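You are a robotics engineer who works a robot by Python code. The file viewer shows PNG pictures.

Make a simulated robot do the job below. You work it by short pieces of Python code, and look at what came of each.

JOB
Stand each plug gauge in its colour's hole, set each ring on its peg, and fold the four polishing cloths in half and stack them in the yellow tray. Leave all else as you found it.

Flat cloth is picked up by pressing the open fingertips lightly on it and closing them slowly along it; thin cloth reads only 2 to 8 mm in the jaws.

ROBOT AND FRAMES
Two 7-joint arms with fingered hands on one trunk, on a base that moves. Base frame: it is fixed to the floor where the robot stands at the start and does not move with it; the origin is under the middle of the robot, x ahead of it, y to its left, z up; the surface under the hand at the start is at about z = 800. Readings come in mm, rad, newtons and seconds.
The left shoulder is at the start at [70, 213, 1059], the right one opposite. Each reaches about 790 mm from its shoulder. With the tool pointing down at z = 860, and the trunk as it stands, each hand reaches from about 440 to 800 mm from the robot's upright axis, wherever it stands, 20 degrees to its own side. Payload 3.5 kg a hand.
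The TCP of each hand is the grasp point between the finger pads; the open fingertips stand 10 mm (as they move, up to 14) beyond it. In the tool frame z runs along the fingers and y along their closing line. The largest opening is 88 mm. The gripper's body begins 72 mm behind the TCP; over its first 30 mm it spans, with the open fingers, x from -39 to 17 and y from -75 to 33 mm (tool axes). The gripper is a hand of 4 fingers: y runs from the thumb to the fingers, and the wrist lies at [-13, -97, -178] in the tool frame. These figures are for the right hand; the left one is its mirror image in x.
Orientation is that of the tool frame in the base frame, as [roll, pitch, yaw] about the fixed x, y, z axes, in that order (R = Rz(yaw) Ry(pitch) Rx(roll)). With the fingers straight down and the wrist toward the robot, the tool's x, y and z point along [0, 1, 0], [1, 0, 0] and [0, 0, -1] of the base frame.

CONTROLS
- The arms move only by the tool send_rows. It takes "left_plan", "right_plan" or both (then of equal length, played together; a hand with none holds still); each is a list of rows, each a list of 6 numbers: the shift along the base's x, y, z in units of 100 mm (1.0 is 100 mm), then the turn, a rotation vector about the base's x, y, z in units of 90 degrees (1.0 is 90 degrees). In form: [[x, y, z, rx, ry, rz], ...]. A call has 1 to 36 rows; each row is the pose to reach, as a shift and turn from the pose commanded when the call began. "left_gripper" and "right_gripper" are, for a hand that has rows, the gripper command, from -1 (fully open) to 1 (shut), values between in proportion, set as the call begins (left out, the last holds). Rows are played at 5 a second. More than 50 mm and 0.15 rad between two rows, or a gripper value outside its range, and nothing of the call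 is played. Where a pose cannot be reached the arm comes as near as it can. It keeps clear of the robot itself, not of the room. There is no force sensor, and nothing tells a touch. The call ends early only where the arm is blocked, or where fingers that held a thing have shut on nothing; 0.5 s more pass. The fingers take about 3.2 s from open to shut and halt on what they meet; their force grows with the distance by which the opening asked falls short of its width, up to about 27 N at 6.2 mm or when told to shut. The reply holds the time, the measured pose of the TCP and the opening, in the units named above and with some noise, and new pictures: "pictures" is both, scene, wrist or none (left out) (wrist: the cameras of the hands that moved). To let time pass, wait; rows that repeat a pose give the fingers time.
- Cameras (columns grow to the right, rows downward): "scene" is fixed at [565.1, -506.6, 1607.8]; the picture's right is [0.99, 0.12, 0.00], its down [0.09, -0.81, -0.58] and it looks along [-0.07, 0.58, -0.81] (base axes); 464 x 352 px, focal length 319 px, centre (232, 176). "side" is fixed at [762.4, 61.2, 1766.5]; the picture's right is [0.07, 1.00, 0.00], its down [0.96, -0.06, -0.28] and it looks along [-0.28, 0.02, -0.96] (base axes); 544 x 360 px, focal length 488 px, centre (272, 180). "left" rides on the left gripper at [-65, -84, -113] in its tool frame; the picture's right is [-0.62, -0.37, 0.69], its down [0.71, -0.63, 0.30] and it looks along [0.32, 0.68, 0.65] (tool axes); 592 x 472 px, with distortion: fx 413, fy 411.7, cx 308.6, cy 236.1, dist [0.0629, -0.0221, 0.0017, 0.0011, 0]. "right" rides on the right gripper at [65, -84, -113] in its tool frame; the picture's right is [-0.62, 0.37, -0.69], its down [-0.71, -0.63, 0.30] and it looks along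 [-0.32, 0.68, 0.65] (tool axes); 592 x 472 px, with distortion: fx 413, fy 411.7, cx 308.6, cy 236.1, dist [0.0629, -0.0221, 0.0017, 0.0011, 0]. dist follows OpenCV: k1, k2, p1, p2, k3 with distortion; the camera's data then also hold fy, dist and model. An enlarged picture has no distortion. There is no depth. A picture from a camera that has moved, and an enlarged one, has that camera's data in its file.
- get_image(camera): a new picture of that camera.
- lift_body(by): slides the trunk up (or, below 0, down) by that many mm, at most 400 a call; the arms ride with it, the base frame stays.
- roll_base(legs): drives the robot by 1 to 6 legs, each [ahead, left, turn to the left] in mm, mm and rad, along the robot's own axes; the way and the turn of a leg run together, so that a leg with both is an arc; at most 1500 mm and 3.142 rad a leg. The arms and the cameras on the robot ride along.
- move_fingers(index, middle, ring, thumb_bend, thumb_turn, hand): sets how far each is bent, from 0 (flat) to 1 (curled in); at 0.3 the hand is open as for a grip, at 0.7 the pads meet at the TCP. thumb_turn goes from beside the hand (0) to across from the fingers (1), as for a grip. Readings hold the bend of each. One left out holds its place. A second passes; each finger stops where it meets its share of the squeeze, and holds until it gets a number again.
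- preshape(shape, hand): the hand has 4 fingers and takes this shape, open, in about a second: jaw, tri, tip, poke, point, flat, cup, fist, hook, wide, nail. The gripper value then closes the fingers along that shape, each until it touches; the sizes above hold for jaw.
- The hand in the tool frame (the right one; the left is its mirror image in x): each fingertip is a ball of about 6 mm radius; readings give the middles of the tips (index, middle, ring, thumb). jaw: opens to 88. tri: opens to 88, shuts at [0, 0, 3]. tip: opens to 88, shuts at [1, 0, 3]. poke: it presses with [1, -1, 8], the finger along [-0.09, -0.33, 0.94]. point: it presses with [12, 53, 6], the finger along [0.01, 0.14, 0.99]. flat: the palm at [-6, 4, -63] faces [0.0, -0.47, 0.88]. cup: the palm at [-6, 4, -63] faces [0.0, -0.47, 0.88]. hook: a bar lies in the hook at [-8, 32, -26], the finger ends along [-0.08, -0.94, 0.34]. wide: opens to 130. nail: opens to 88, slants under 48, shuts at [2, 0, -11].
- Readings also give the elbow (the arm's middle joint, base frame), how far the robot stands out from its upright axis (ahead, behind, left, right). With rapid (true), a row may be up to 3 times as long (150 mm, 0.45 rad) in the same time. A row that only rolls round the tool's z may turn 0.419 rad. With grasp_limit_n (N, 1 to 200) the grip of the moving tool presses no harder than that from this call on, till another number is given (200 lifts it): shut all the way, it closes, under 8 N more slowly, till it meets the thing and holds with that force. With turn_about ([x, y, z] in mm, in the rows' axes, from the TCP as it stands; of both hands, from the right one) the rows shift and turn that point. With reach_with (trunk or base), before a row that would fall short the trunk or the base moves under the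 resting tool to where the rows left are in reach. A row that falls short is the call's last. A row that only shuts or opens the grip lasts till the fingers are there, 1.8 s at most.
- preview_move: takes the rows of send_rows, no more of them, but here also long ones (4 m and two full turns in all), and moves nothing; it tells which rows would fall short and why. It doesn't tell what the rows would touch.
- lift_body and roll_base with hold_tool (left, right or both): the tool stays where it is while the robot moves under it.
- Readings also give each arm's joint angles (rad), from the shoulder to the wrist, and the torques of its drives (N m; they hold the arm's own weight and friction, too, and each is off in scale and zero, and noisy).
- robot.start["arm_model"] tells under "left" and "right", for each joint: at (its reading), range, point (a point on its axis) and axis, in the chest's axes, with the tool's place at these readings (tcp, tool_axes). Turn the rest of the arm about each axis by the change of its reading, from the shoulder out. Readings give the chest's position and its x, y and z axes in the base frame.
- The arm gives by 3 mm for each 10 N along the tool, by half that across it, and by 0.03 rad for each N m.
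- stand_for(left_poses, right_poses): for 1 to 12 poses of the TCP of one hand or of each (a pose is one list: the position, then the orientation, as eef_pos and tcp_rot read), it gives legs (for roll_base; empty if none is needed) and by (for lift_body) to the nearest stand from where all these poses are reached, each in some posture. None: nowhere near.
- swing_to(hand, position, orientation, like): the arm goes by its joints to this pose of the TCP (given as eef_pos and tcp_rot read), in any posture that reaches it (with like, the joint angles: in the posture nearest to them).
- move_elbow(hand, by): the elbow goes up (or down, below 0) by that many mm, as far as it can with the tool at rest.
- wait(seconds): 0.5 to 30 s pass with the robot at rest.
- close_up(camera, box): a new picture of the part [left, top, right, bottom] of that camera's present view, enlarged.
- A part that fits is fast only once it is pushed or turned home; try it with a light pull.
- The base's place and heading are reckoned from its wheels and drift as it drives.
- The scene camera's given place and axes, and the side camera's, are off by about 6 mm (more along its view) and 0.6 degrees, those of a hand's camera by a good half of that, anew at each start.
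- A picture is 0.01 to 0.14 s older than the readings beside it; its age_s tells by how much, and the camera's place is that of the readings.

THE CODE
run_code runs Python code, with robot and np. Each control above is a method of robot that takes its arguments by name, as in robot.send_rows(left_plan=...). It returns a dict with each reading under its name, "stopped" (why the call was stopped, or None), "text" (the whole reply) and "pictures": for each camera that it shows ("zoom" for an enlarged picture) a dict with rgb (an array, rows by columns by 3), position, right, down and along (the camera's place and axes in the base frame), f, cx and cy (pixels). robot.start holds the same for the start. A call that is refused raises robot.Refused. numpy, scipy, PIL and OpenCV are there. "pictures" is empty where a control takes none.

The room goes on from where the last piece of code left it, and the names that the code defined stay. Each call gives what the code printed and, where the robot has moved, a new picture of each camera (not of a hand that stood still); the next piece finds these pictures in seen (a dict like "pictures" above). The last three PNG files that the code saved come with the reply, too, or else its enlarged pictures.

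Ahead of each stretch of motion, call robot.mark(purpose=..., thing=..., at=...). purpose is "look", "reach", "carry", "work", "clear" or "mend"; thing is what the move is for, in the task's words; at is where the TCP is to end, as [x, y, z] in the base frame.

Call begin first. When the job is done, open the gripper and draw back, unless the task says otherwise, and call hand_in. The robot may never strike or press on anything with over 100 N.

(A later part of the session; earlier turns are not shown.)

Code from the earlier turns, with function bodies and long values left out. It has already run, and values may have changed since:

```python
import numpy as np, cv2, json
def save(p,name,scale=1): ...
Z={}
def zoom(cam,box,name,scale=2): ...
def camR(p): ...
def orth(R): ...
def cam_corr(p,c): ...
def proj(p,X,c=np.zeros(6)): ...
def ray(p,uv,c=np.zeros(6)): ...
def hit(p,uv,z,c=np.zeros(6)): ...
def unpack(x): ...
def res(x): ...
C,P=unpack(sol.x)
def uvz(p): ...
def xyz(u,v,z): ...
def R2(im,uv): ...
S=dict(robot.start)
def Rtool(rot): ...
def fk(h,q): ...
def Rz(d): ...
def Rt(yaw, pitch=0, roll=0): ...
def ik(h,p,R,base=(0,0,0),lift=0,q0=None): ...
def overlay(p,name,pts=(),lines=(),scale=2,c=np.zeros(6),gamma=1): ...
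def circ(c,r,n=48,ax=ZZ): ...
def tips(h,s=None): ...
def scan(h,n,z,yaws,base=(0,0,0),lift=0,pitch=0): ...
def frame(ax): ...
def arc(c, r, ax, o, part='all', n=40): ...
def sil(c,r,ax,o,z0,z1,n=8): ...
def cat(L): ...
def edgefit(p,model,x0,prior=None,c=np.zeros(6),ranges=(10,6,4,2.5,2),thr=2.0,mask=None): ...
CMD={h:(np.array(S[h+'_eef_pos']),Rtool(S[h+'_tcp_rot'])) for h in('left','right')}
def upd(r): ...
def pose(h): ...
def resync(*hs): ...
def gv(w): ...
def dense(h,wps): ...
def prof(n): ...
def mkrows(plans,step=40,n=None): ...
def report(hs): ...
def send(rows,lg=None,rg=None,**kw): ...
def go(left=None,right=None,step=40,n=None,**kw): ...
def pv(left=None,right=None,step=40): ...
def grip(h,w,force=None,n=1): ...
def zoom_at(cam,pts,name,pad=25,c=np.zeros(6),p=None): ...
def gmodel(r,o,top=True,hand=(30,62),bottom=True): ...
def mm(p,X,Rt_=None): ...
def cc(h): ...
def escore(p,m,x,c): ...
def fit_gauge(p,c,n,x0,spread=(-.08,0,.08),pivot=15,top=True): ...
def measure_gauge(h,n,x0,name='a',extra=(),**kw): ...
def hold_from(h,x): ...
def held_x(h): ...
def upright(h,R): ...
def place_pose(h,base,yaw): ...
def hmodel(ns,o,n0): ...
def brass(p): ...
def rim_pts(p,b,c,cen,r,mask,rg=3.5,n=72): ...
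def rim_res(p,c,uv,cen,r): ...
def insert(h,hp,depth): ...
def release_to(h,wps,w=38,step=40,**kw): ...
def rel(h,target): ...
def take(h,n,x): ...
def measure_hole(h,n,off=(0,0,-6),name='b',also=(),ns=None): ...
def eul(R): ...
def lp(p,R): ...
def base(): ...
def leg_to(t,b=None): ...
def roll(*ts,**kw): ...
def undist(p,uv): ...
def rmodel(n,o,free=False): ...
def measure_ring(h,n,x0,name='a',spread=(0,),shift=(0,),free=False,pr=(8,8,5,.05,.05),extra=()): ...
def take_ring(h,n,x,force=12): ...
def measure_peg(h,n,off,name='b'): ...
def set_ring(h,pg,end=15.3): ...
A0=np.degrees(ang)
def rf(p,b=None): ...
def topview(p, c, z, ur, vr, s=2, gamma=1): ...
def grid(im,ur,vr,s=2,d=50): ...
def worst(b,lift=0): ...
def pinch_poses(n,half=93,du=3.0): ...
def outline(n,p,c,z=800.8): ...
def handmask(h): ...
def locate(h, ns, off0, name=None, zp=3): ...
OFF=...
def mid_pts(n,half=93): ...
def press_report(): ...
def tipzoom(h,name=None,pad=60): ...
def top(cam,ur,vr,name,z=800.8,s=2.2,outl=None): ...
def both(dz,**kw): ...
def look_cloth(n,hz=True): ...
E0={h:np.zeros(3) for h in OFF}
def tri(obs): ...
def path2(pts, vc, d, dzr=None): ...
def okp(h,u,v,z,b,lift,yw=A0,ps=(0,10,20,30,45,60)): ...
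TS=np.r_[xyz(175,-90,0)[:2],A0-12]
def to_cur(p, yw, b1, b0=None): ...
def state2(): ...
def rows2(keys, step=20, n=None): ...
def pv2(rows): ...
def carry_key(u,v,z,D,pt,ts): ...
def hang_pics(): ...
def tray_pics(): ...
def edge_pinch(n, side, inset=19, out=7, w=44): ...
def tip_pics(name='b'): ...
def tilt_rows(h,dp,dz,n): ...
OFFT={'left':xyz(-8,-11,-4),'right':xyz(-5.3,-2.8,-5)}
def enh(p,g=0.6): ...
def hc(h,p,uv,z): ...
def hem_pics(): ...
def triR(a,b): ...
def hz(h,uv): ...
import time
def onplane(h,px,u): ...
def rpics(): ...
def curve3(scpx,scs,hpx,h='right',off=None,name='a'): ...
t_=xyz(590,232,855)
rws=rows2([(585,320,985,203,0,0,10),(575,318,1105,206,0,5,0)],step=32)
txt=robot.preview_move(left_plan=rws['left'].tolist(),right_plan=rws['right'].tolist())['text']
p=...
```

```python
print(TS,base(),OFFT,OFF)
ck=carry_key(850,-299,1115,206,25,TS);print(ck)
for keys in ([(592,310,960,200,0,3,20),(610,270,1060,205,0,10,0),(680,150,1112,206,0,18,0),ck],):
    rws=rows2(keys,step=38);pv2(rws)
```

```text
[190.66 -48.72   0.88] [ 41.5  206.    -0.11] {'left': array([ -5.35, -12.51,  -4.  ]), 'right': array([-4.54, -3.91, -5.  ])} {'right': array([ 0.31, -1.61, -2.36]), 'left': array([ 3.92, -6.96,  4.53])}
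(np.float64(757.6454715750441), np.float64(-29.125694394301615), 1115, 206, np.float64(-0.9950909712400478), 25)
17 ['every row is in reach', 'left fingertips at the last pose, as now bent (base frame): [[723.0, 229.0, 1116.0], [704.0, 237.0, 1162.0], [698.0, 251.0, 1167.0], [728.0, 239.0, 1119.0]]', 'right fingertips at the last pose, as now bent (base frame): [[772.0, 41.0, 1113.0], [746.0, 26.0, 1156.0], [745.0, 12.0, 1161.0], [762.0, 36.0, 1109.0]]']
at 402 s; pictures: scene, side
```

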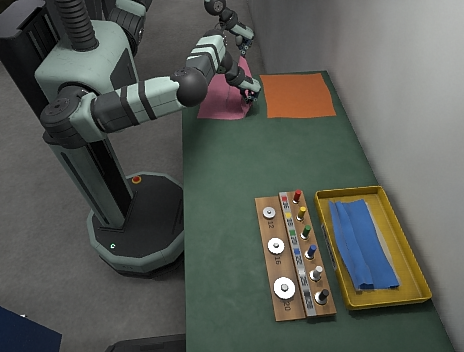

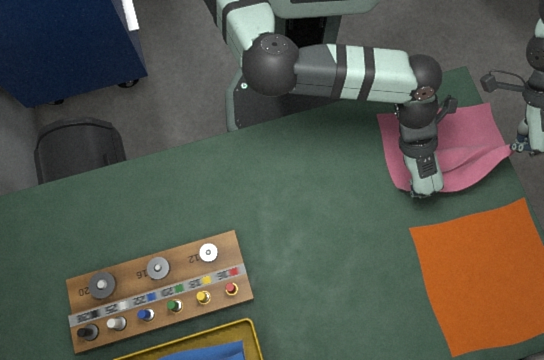

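```python
ck=carry_key(850,-299,1115,204,25,TS)
rws=rows2([(592,310,960,200,0,3,20),(610,270,1060,203,0,10,0),(680,150,1112,204,0,18,0),ck],step=38)
robot.mark(purpose='carry',thing='pink polishing cloth',at=xyz(ck[0],ck[1],1115).tolist())
send(rws);hang_pics()
ims=[]
for h in('left','right'):
    p=robot.close_up(camera=h,box=[0,0,592,472])['pictures']['zoom'];Z[h]=p;ims.append((p['rgb']/255.)**0.6*255)
save(np.hstack(ims),'c.png',1.25)
```

```text
t 406.5 rows 17 stopped None
left pos [ 728.   234.7 1118.4] err [ 0.01  1.34 -1.13] rot err [ 0.   -0.01 -0.07] w 0.0 q [2.37, -0.19, 0.8, 0.94, 1.0, -0.11, -0.2]
right pos [ 766.3   39.4 1112. ] err [-0.1   0.32 -0.64] rot err [0.27 0.39 0.27] w 6.2 q [2.24, 0.42, 1.04, 1.08, 0.67, -0.11, -0.92]
at 408 s; pictures: scene, right, left, side, a.png, b.png, c.png
```

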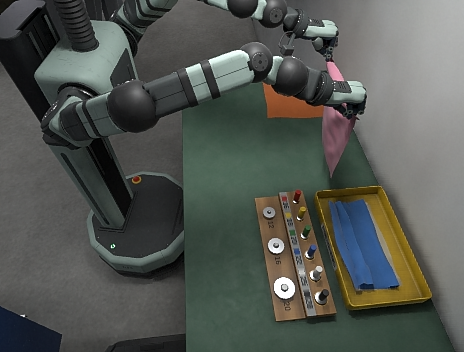

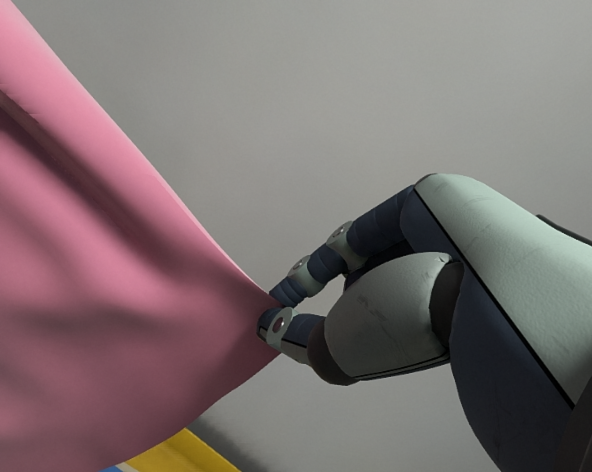

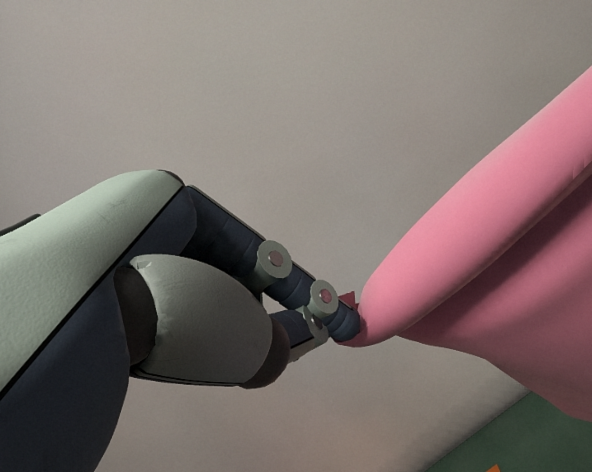

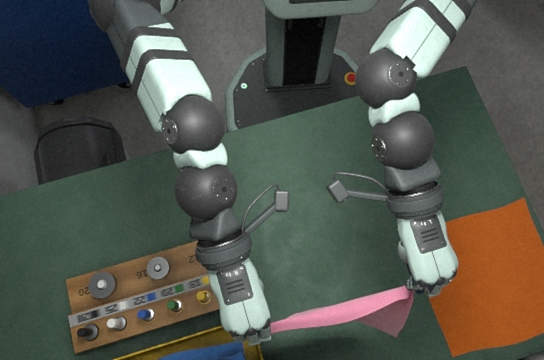

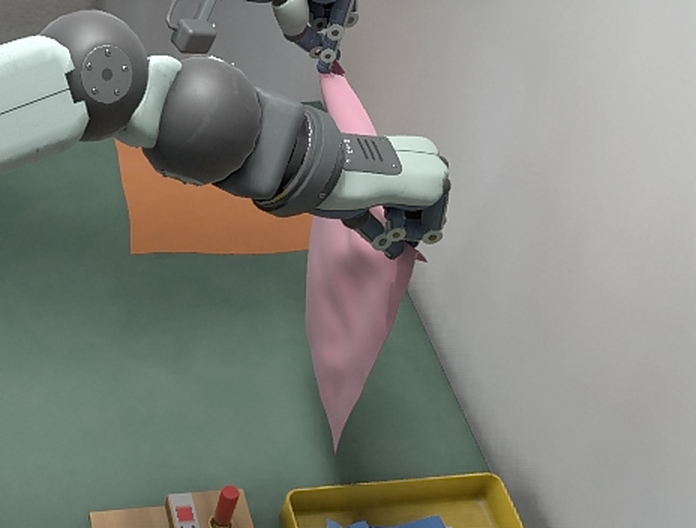

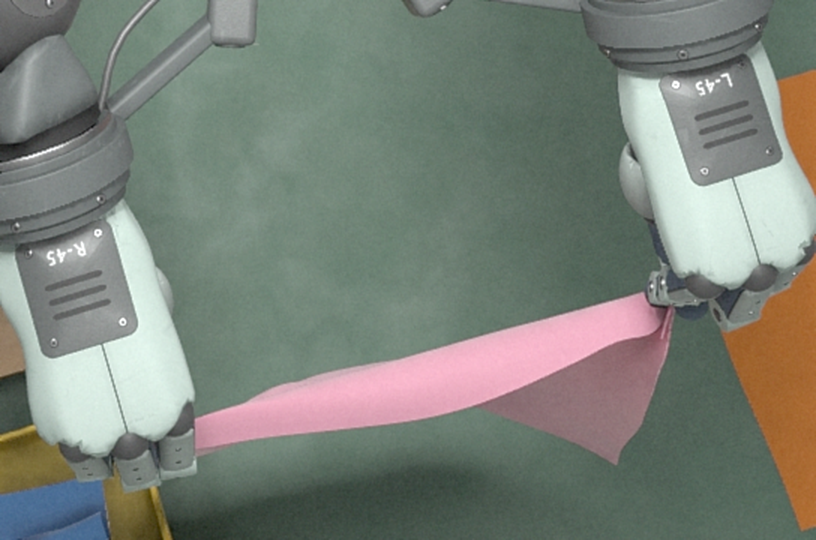

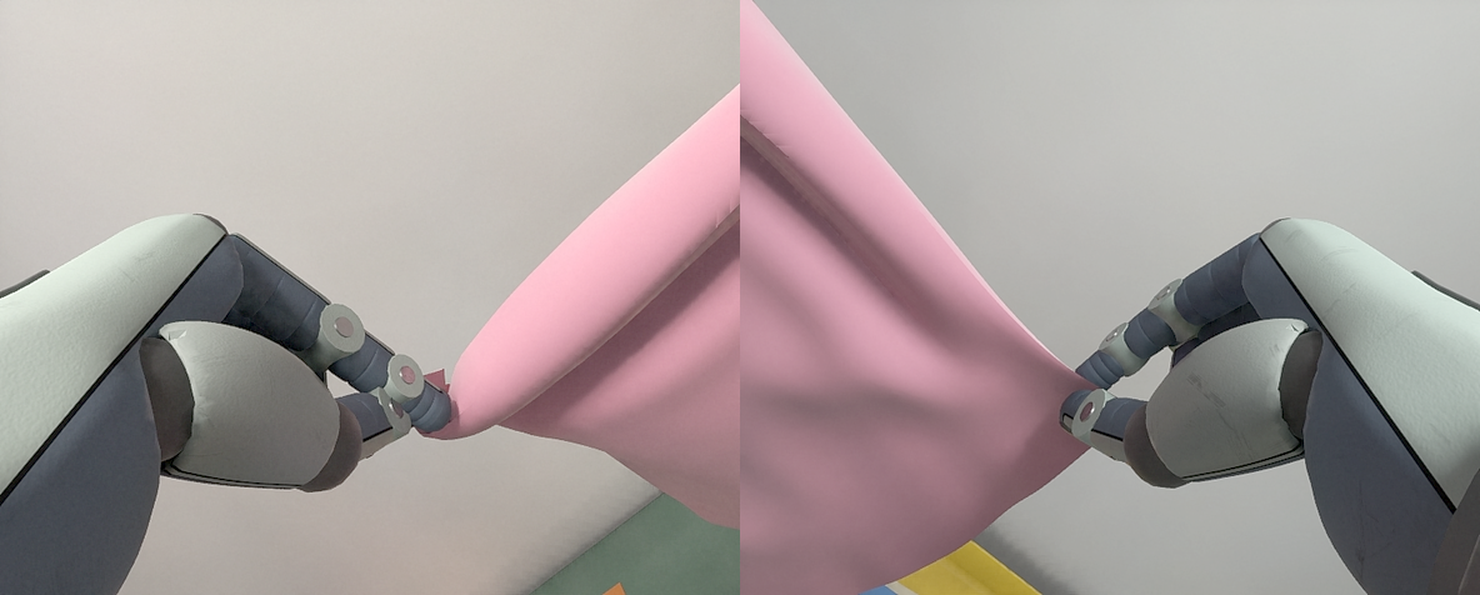

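```python
for z in (870,885,900,915):
    print(z,'right-bottom',uvz(hit(Z['a'],np.array([336,455])/1.5,z,C['scene'])),'left-bottom',uvz(hit(Z['b'],np.array([617,464])/1.5,z,C['side'])))
print(state2())
p=zoom_at('scene',[xyz(u,v,z) for u in(725,930) for v in(-145,-465) for z in(800,840)],'a',4,c=C['scene']);save(enh(p),'a.png',1.8)
top('scene',(715,945),(-475,-135),'b',z=815,s=3)
```

```text
870 right-bottom [ 772.59 -134.14  870.  ] left-bottom [837.08  90.99 870.  ]
885 right-bottom [ 765.71 -144.17  885.  ] left-bottom [835.72  87.59 885.  ]
900 right-bottom [ 758.83 -154.2   900.  ] left-bottom [834.36  84.18 900.  ]
915 right-bottom [ 751.95 -164.23  915.  ] left-bottom [833.01  80.78 915.  ]
[ 757.65  -29.13 1115.    204.     -1.  ]
at 411 s; pictures: a.png, b.png
```

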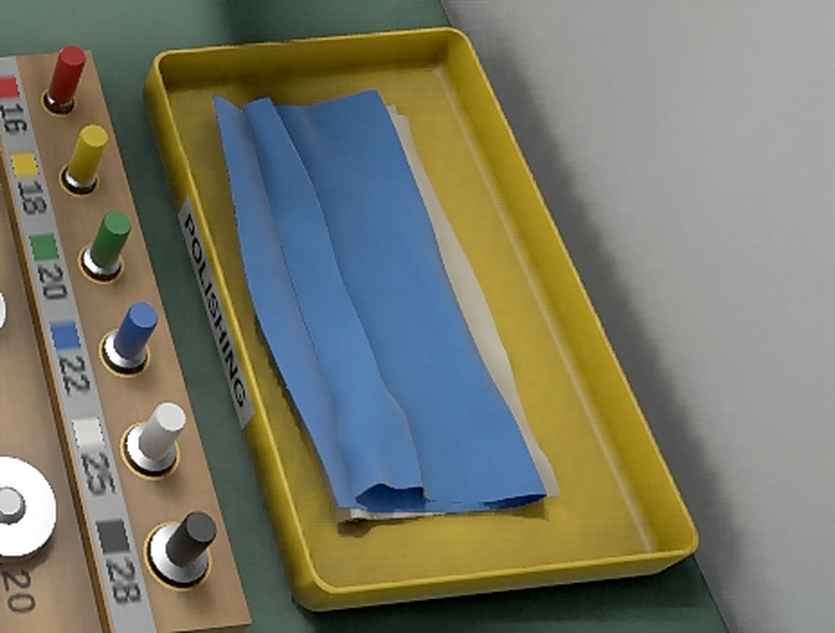

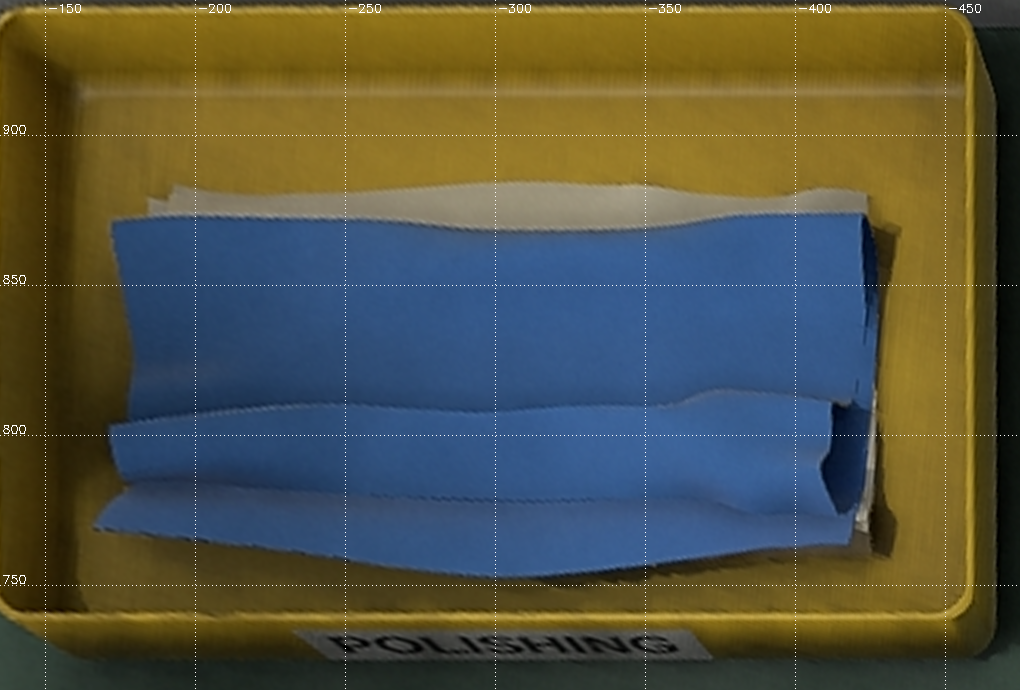

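```python
hang_pics()
ims=[]
for h in('left','right'):
    p=robot.close_up(camera=h,box=[0,0,592,472])['pictures']['zoom'];Z[h]=p;ims.append((p['rgb']/255.)**0.6*255)
save(np.hstack(ims),'c.png',1.25)
```

```text
at 412 s; pictures: a.png, b.png, c.png
```

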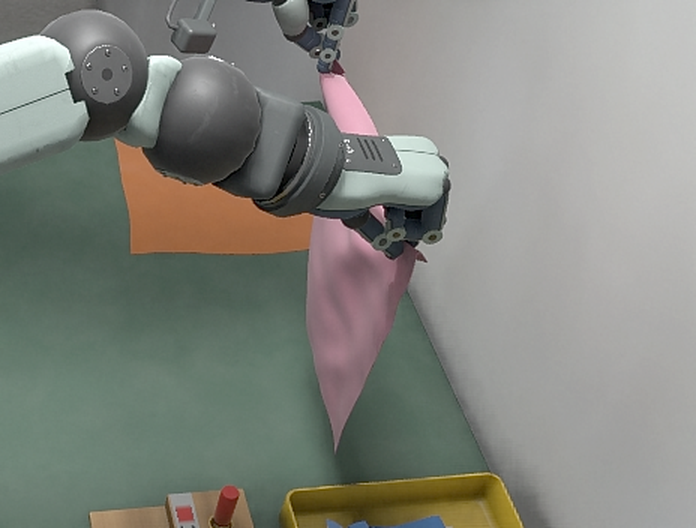

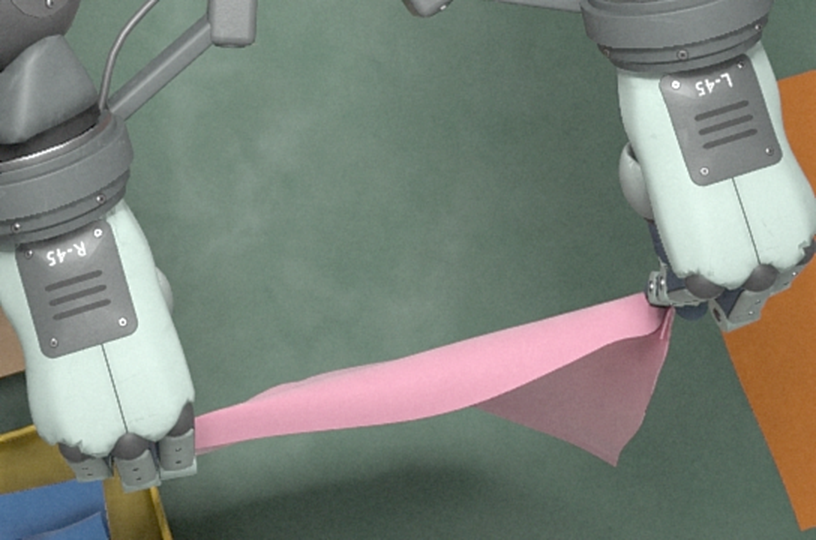

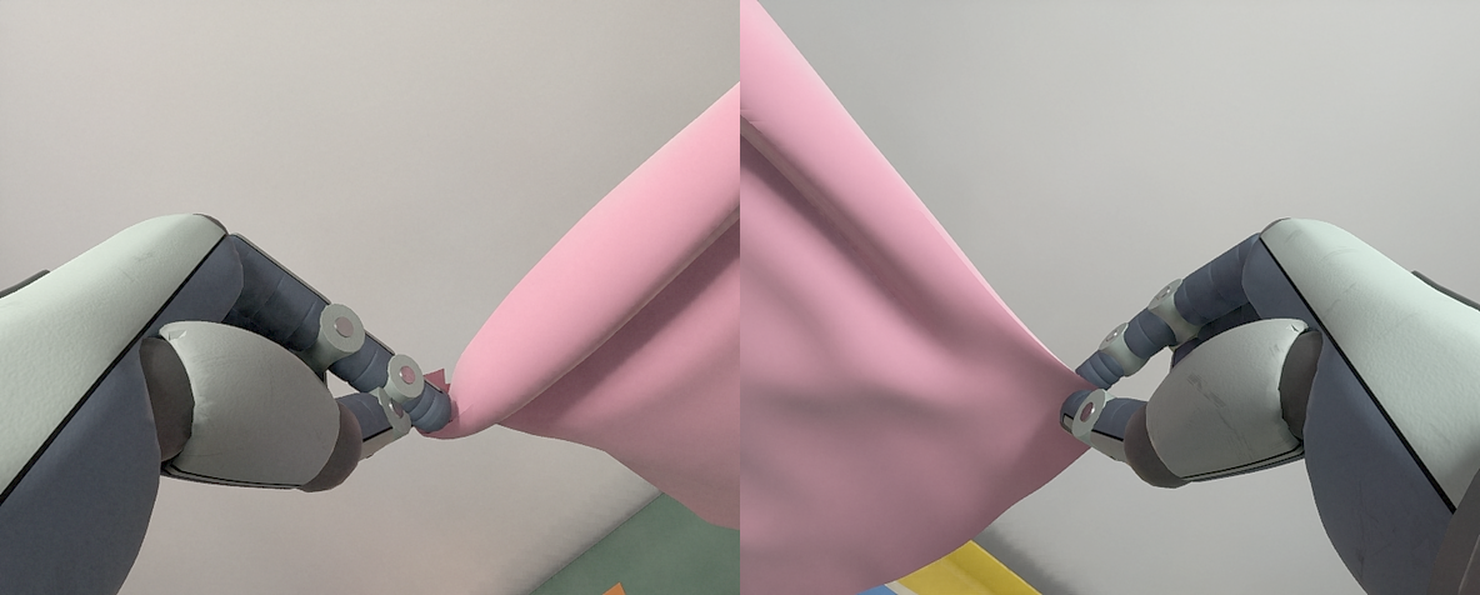

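```python
RL_=Rt(A0-1+15,3)
rws=mkrows({'left':[(CMD['left'][0],RL_)]},30)
txt=robot.preview_move(left_plan=rws['left'].tolist())['text'];print(txt[:200])
if 'fall short' not in txt:
    robot.mark(purpose='carry',thing='pink polishing cloth',at=CMD['left'][0].tolist())
    send(rws);time.sleep(1.0);hang_pics()
    ims=[]
    for h in('left','right'):
        p=robot.close_up(camera=h,box=[0,0,592,472])['pictures']['zoom'];Z[h]=p;ims.append((p['rgb']/255.)**0.6*255)
    save(np.hstack(ims),'c.png',1.25)
```

```text
left hand would fall short: row 6, 7, 8 (row 6: joint 3, 4 at its end (1 is at the shoulder); short by 0.0 mm and 0.122 rad; the last pose is in reach with the trunk moved by 50.0 mm; with reach_with
at 412 s; pictures: scene, side
```

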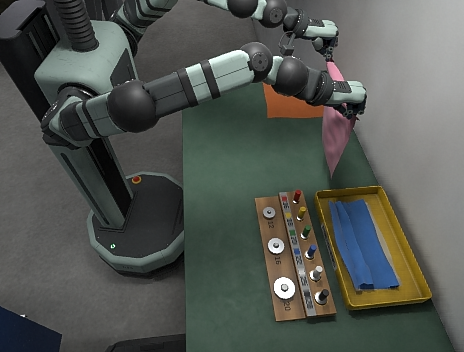

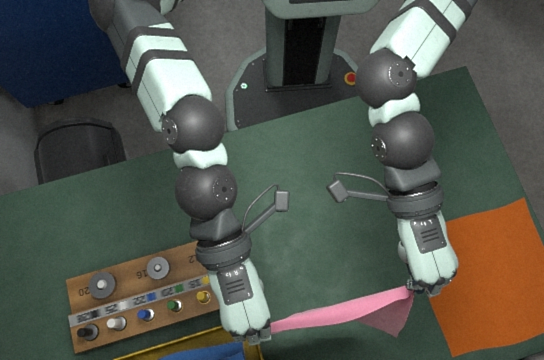

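```python
s=state2()
rws=rows2([(s[0],s[1],1118,205,s[4],25,-16)],step=8)
robot.mark(purpose='carry',thing='pink polishing cloth',at=xyz(s[0],s[1],1118).tolist())
send(rws);time.sleep(1.5);hang_pics()
ims=[]
for h in('left','right'):
    p=robot.close_up(camera=h,box=[0,0,592,472])['pictures']['zoom'];Z[h]=p;ims.append((p['rgb']/255.)**0.6*255)
save(np.hstack(ims),'c.png',1.25)
```

```text
t 413.2 rows 1 stopped None
left pos [ 727.9  234.9 1113.6] err [ 0.02  1.05 -0.93] rot err [ 0.   -0.01 -0.07] w 0.0 q [2.37, -0.18, 0.8, 0.96, 1.0, -0.1, -0.18]
right pos [ 766.6   38.9 1122.4] err [ 0.1   0.31 -1.24] rot err [0.27 0.39 0.27] w 6.1 q [2.25, 0.4, 1.04, 1.04, 0.68, -0.14, -0.92]
at 415 s; pictures: scene, right, left, side, a.png, b.png, c.png
```

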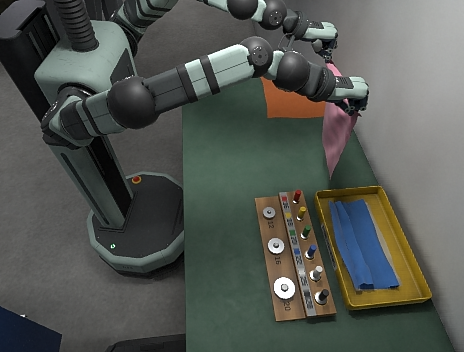

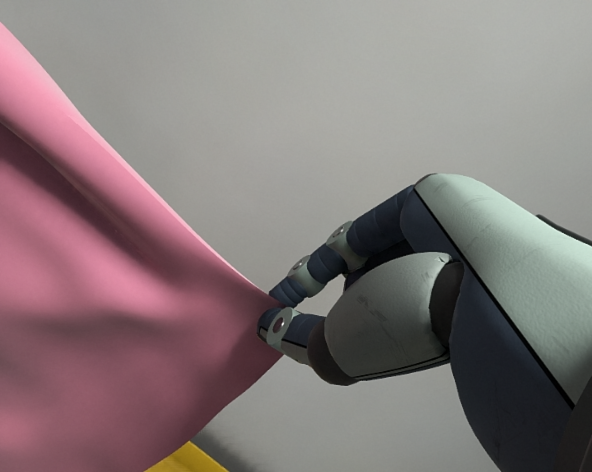

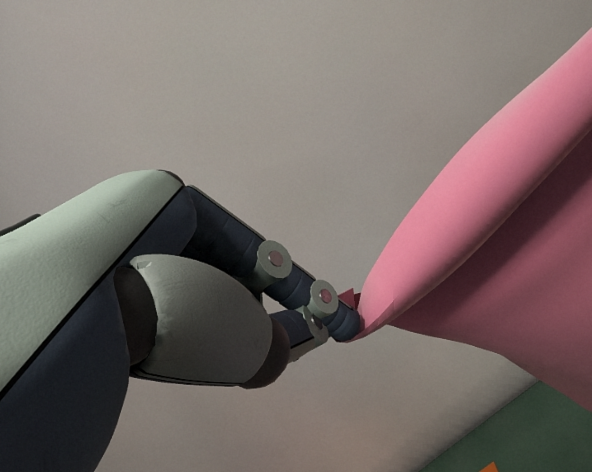

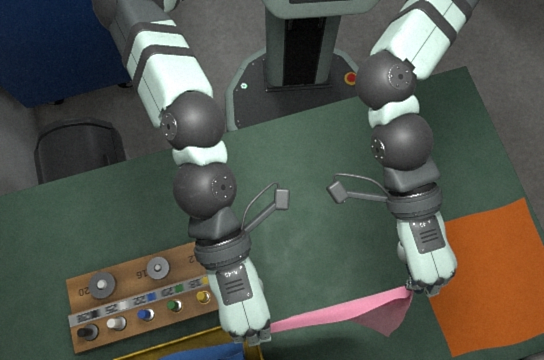

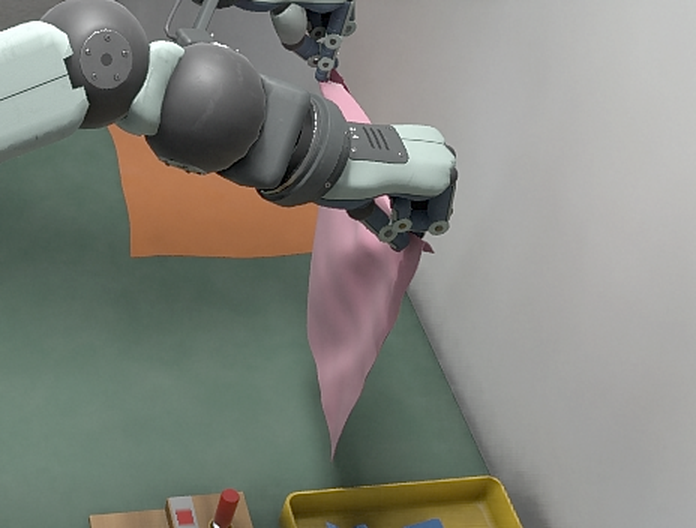

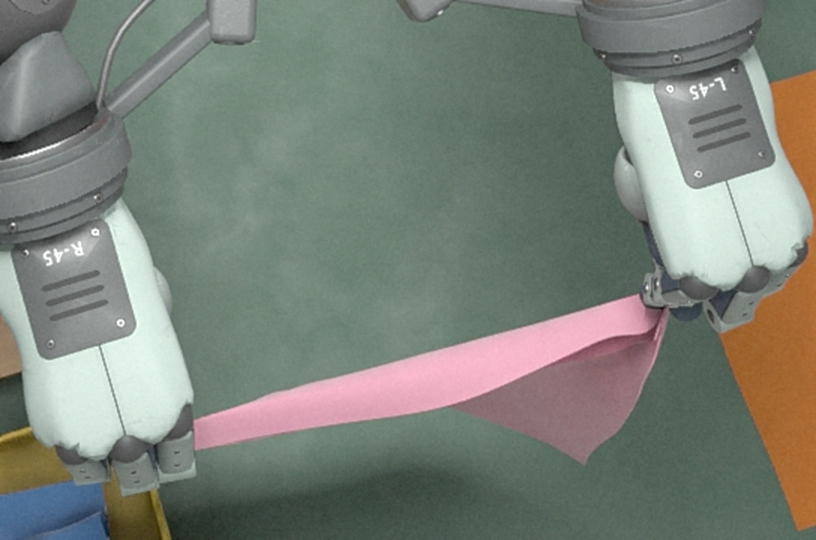

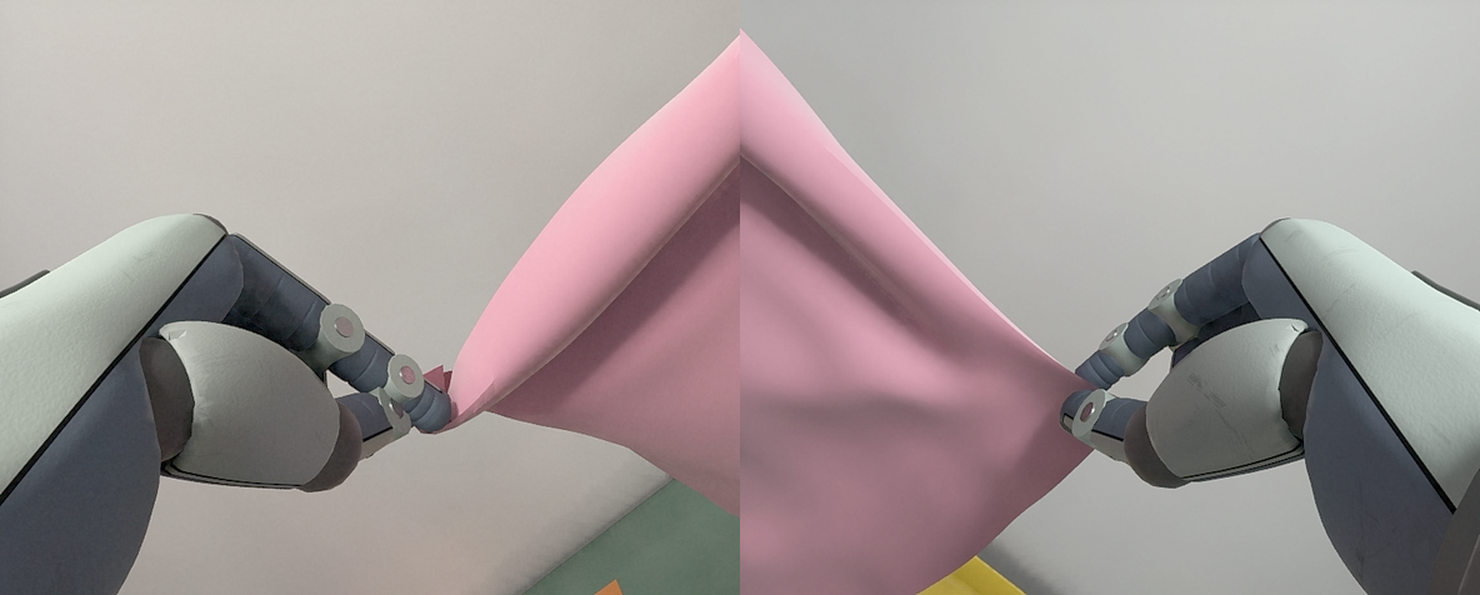

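```python
for z in (885,900):
    print(z,'right-bottom',uvz(hit(Z['a'],np.array([332,461])/1.5,z,C['scene'])),'left-bottom',uvz(hit(Z['b'],np.array([585,463])/1.5,z,C['side'])))
robot.mark(purpose='carry',thing='pink polishing cloth',at=xyz(850,-299,1118).tolist())
roll(tuple(TS))
OFFP={h:OFF[h].copy() for h in OFF};OFF.update({h:OFFT[h].copy() for h in OFFT})
print(state2(),(CMD['left'][0]-OFF['left'])[2]-(CMD['right'][0]-OFF['right'])[2],uvz(np.r_[base()[:2],0]))
time.sleep(1.0)
p=zoom_at('scene',[xyz(u,v,z) for u in(740,945) for v in(-145,-465) for z in(800,1130)],'a',4,c=C['scene']);save(enh(p),'a.png',1.6)
ims=[]
for h in('left','right'):
    p=robot.close_up(camera=h,box=[0,0,592,472])['pictures']['zoom'];Z[h]=p;ims.append((p['rgb']/255.)**0.6*255)
save(np.hstack(ims),'c.png',1.25)
```

```text
885 right-bottom [ 761.48 -146.6   885.  ] left-bottom [830.64  73.18 885.  ]
900 right-bottom [ 754.69 -156.58  900.  ] left-bottom [829.37  70.02 900.  ]
legs [[147.46, -255.72, 0.02]] took 3.9 stopped None base [193.3  -43.5    0.97]
left pos [ 878.4   -2.4 1113.6] err [0. 0. 0.] rot err [0. 0. 0.] w 0.0 q [2.37, -0.18, 0.8, 0.96, 1.0, -0.1, -0.18]
right pos [ 920.9 -197.7 1122.3] err [0. 0. 0.] rot err [0. 0. 0.] w 6.1 q [2.25, 0.4, 1.04, 1.04, 0.68, -0.14, -0.92]
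[ 861.36 -291.18 1122.45  208.12   -1.32] -9.700000000000045 [178.74 -85.5    0.  ]
at 419 s; pictures: scene, right, left, side, a.png, c.png
```

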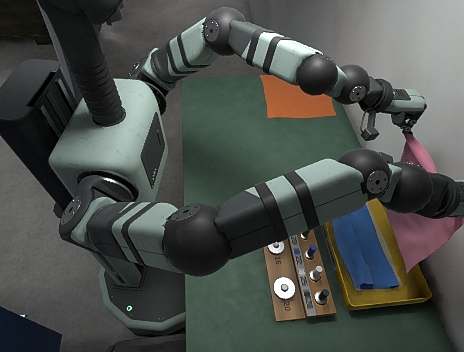

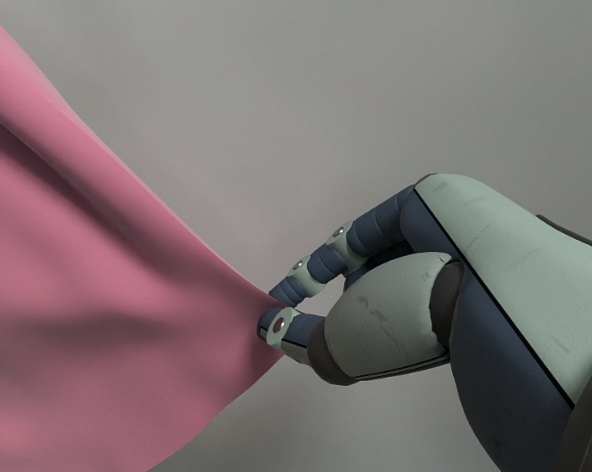

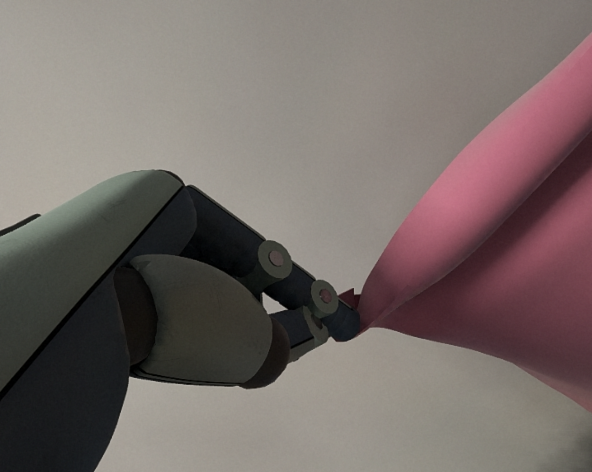

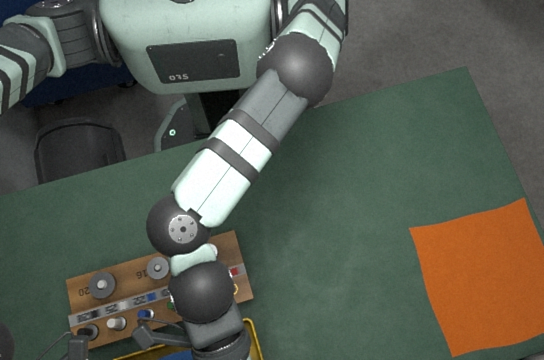

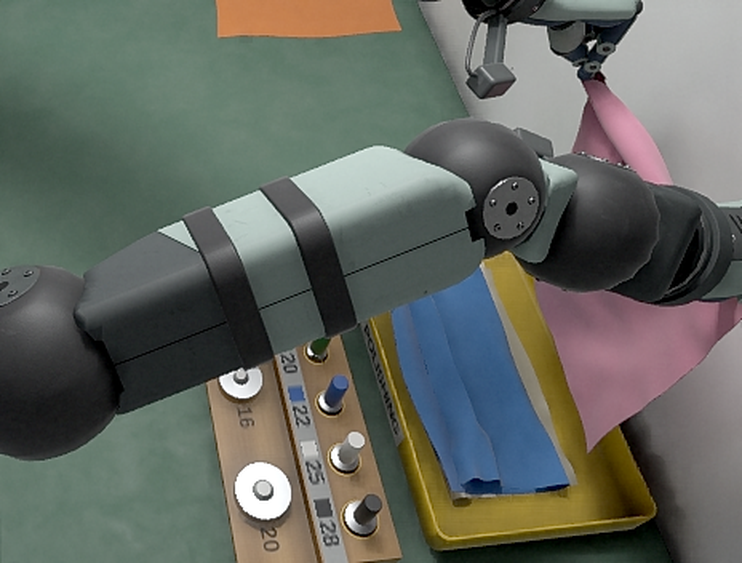

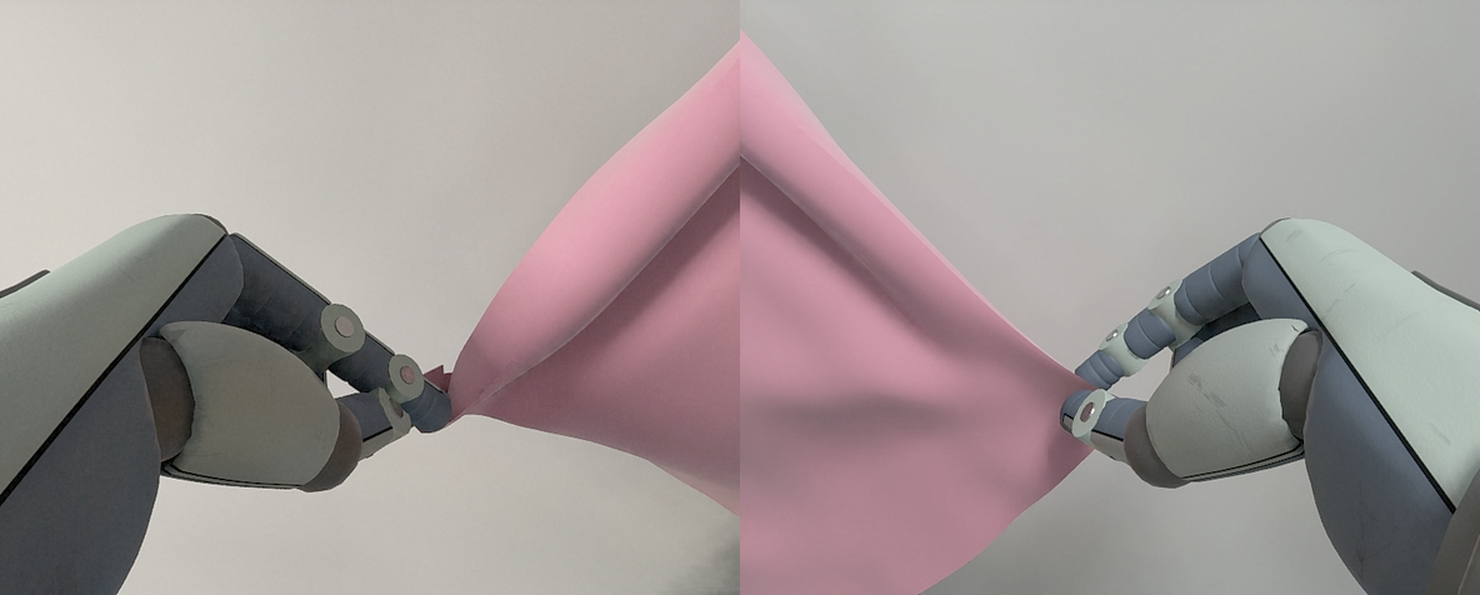

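```python
tl_=tips('left')
p=zoom_at('scene',[tl_[0]-OFF['left'],tl_[3]-OFF['left']],'a',22,c=C['scene'])
im=np.ascontiguousarray(enh(p)).astype(np.uint8)
for t in tl_:
    q=proj(p,np.array([t-OFF['left']]),C['scene'])[0];cv2.circle(im,(int(q[0]),int(q[1])),3,(0,255,0),-1)
save(im,'a.png',2.5);print(im.shape,S['left_fingertips'],[uvz(t-OFF['left']) for t in tl_])
p=robot.close_up(camera='left',box=[300,260,420,370])['pictures']['zoom'];save(enh(p,0.6),'b.png',1.3)
for z in (880,890,900): print(z,uvz(hit(Z['a'],np.array([0,0.]),z,C['scene'])))
p=zoom_at('scene',[xyz(u,v,z) for u in(760,945) for v in(-200,-465) for z in(800,930)],'c',4,c=C['scene']);save(enh(p),'c.png',1.6)
```

```text
(352, 464, 3) [[-5.3, -6.4, 0.3], [6.8, -1.8, -48.7], [21.5, -3.1, -55.2], [3.7, 2.5, 0.4]] [array([ 858.08, -192.44, 1114.62]), array([ 841.55, -180.32, 1160.97]), array([ 837.65, -165.61, 1166.31]), array([ 866.2 , -183.45, 1118.29])]
880 [1009.34  147.3   880.  ]
890 [1001.42  136.62  890.  ]
900 [993.49 125.95 900.  ]
at 423 s; pictures: a.png, b.png, c.png
```

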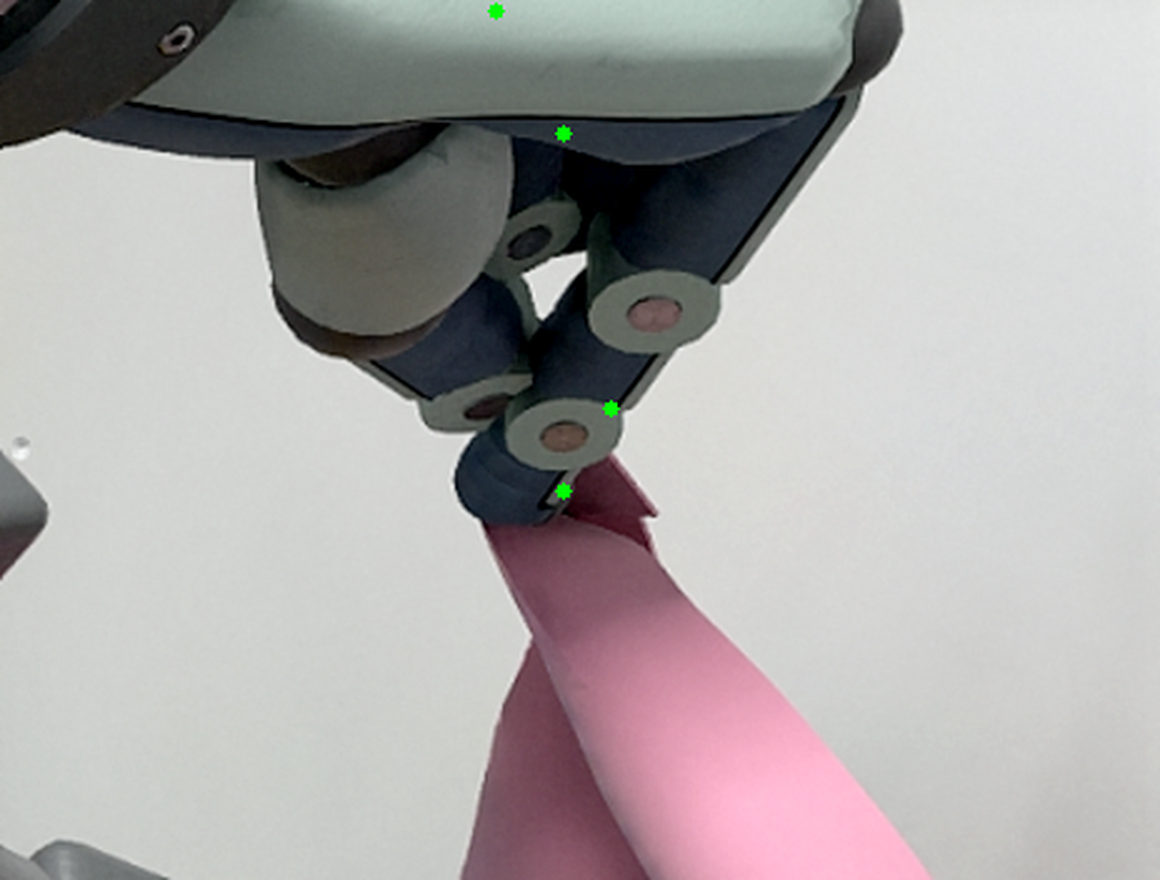

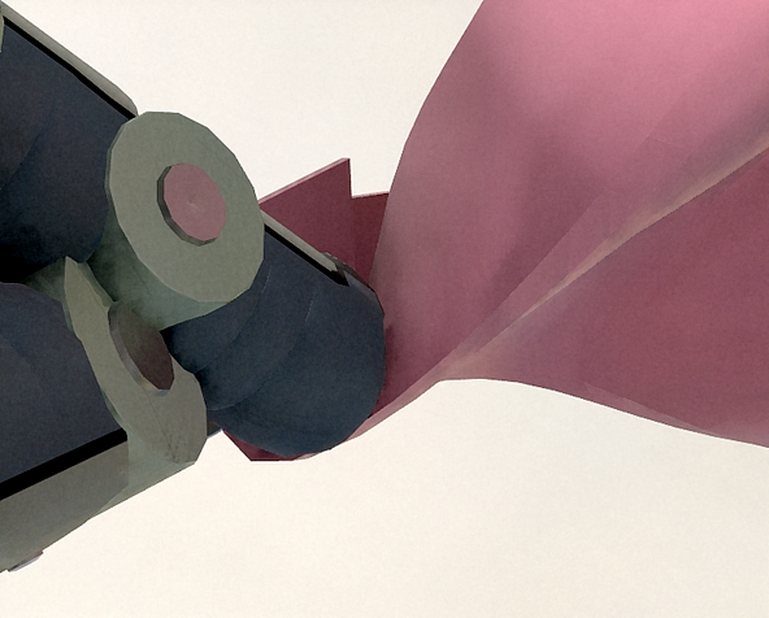

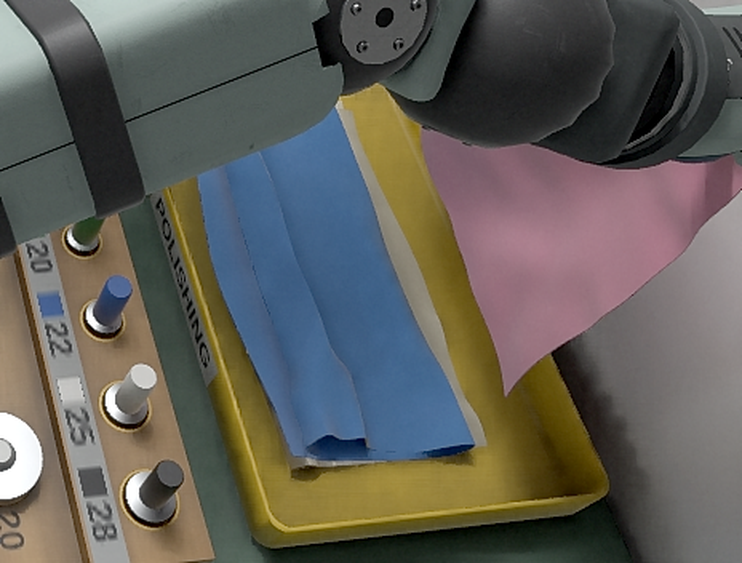

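```python
for h in OFF: OFF[h]=OFF[h]+xyz(6,0,0)
for px in [(505,396),(480,285),(450,205),(420,130)]:
    print(px,[uvz(hit(Z['c'],np.array(px)/1.6,z,C['scene'])).round(0).tolist() for z in (885,897)])
print(state2())
vc=-294
keysA=[(876,vc,1095,206,0,30,-9),(884,vc,1068,206,0,30,-9),(872,vc,1050,206,0,27,-9),(848,vc,1031,206,0,24,-9),(825,vc,1008,206,1,21,-8)]
rws=rows2(keysA,step=20);pv2(rws)
```

```text
(505, 396) [[862.0, -417.0, 885.0], [855.0, -420.0, 897.0]]
(480, 285) [[876.0, -352.0, 885.0], [868.0, -357.0, 897.0]]
(450, 205) [[879.0, -301.0, 885.0], [872.0, -306.0, 897.0]]
(420, 130) [[881.0, -249.0, 885.0], [874.0, -255.0, 897.0]]
[ 855.36 -291.18 1122.45  208.12   -1.32]
10 ['every row is in reach', 'left fingertips at the last pose, as now bent (base frame): [[840.0, -21.0, 998.0], [825.0, -12.0, 1045.0], [818.0, 1.0, 1050.0], [846.0, -10.0, 1001.0]]', 'right fingertips at the last pose, as now bent (base frame): [[900.0, -202.0, 1008.0], [878.0, -217.0, 1053.0], [877.0, -232.0, 1058.0], [891.0, -208.0, 1004.0]]']
at 425 s; pictures: scene, side
```

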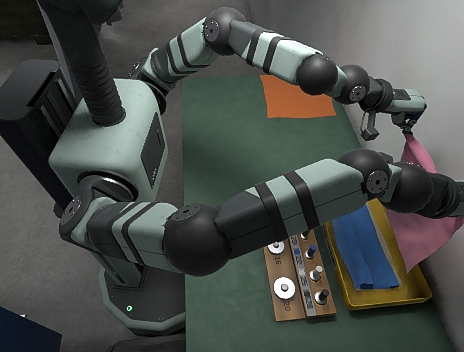

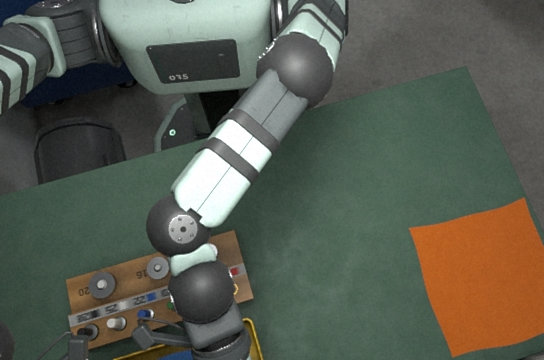

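```python
vc=-296
keysA=[(866,vc,1095,206,0,29,-9),(872,vc,1069,206,0,29,-9),(862,vc,1051,206,0,26,-9),(842,vc,1032,206,0,24,-9),(818,vc,1007,206,1,21,-8)]
robot.mark(purpose='work',thing='pink polishing cloth',at=xyz(818,vc,1007).tolist())
send(rows2(keysA,step=20))
def lay_pics():
    p=zoom_at('scene',[xyz(u,v,z) for u in(725,935) for v in(-145,-465) for z in(800,900)],'a',4,c=C['scene']);save(enh(p),'a.png',1.8)
    ims=[]
    for h in('left','right'):
        p=robot.close_up(camera=h,box=[0,0,592,472])['pictures']['zoom'];Z[h]=p;ims.append((p['rgb']/255.)**0.6*255)
    save(np.hstack(ims),'b.png',1.25)
lay_pics()
```

```text
t 428.5 rows 10 stopped None
left pos [838.7 -17.6 999.1] err [-0.49 -0.22  0.1 ] rot err [ 0.2  -0.07 -0.23] w 0.0 q [2.3, -0.15, 0.85, 1.31, 1.04, 0.11, 0.09]
right pos [ 888.9 -209.3 1007.1] err [-0.52 -0.53  1.1 ] rot err [ 0.06  0.01 -0.06] w 6.1 q [2.18, 0.58, 0.98, 1.41, 0.58, 0.09, -0.87]
at 429 s; pictures: scene, right, left, side, a.png, b.png
```

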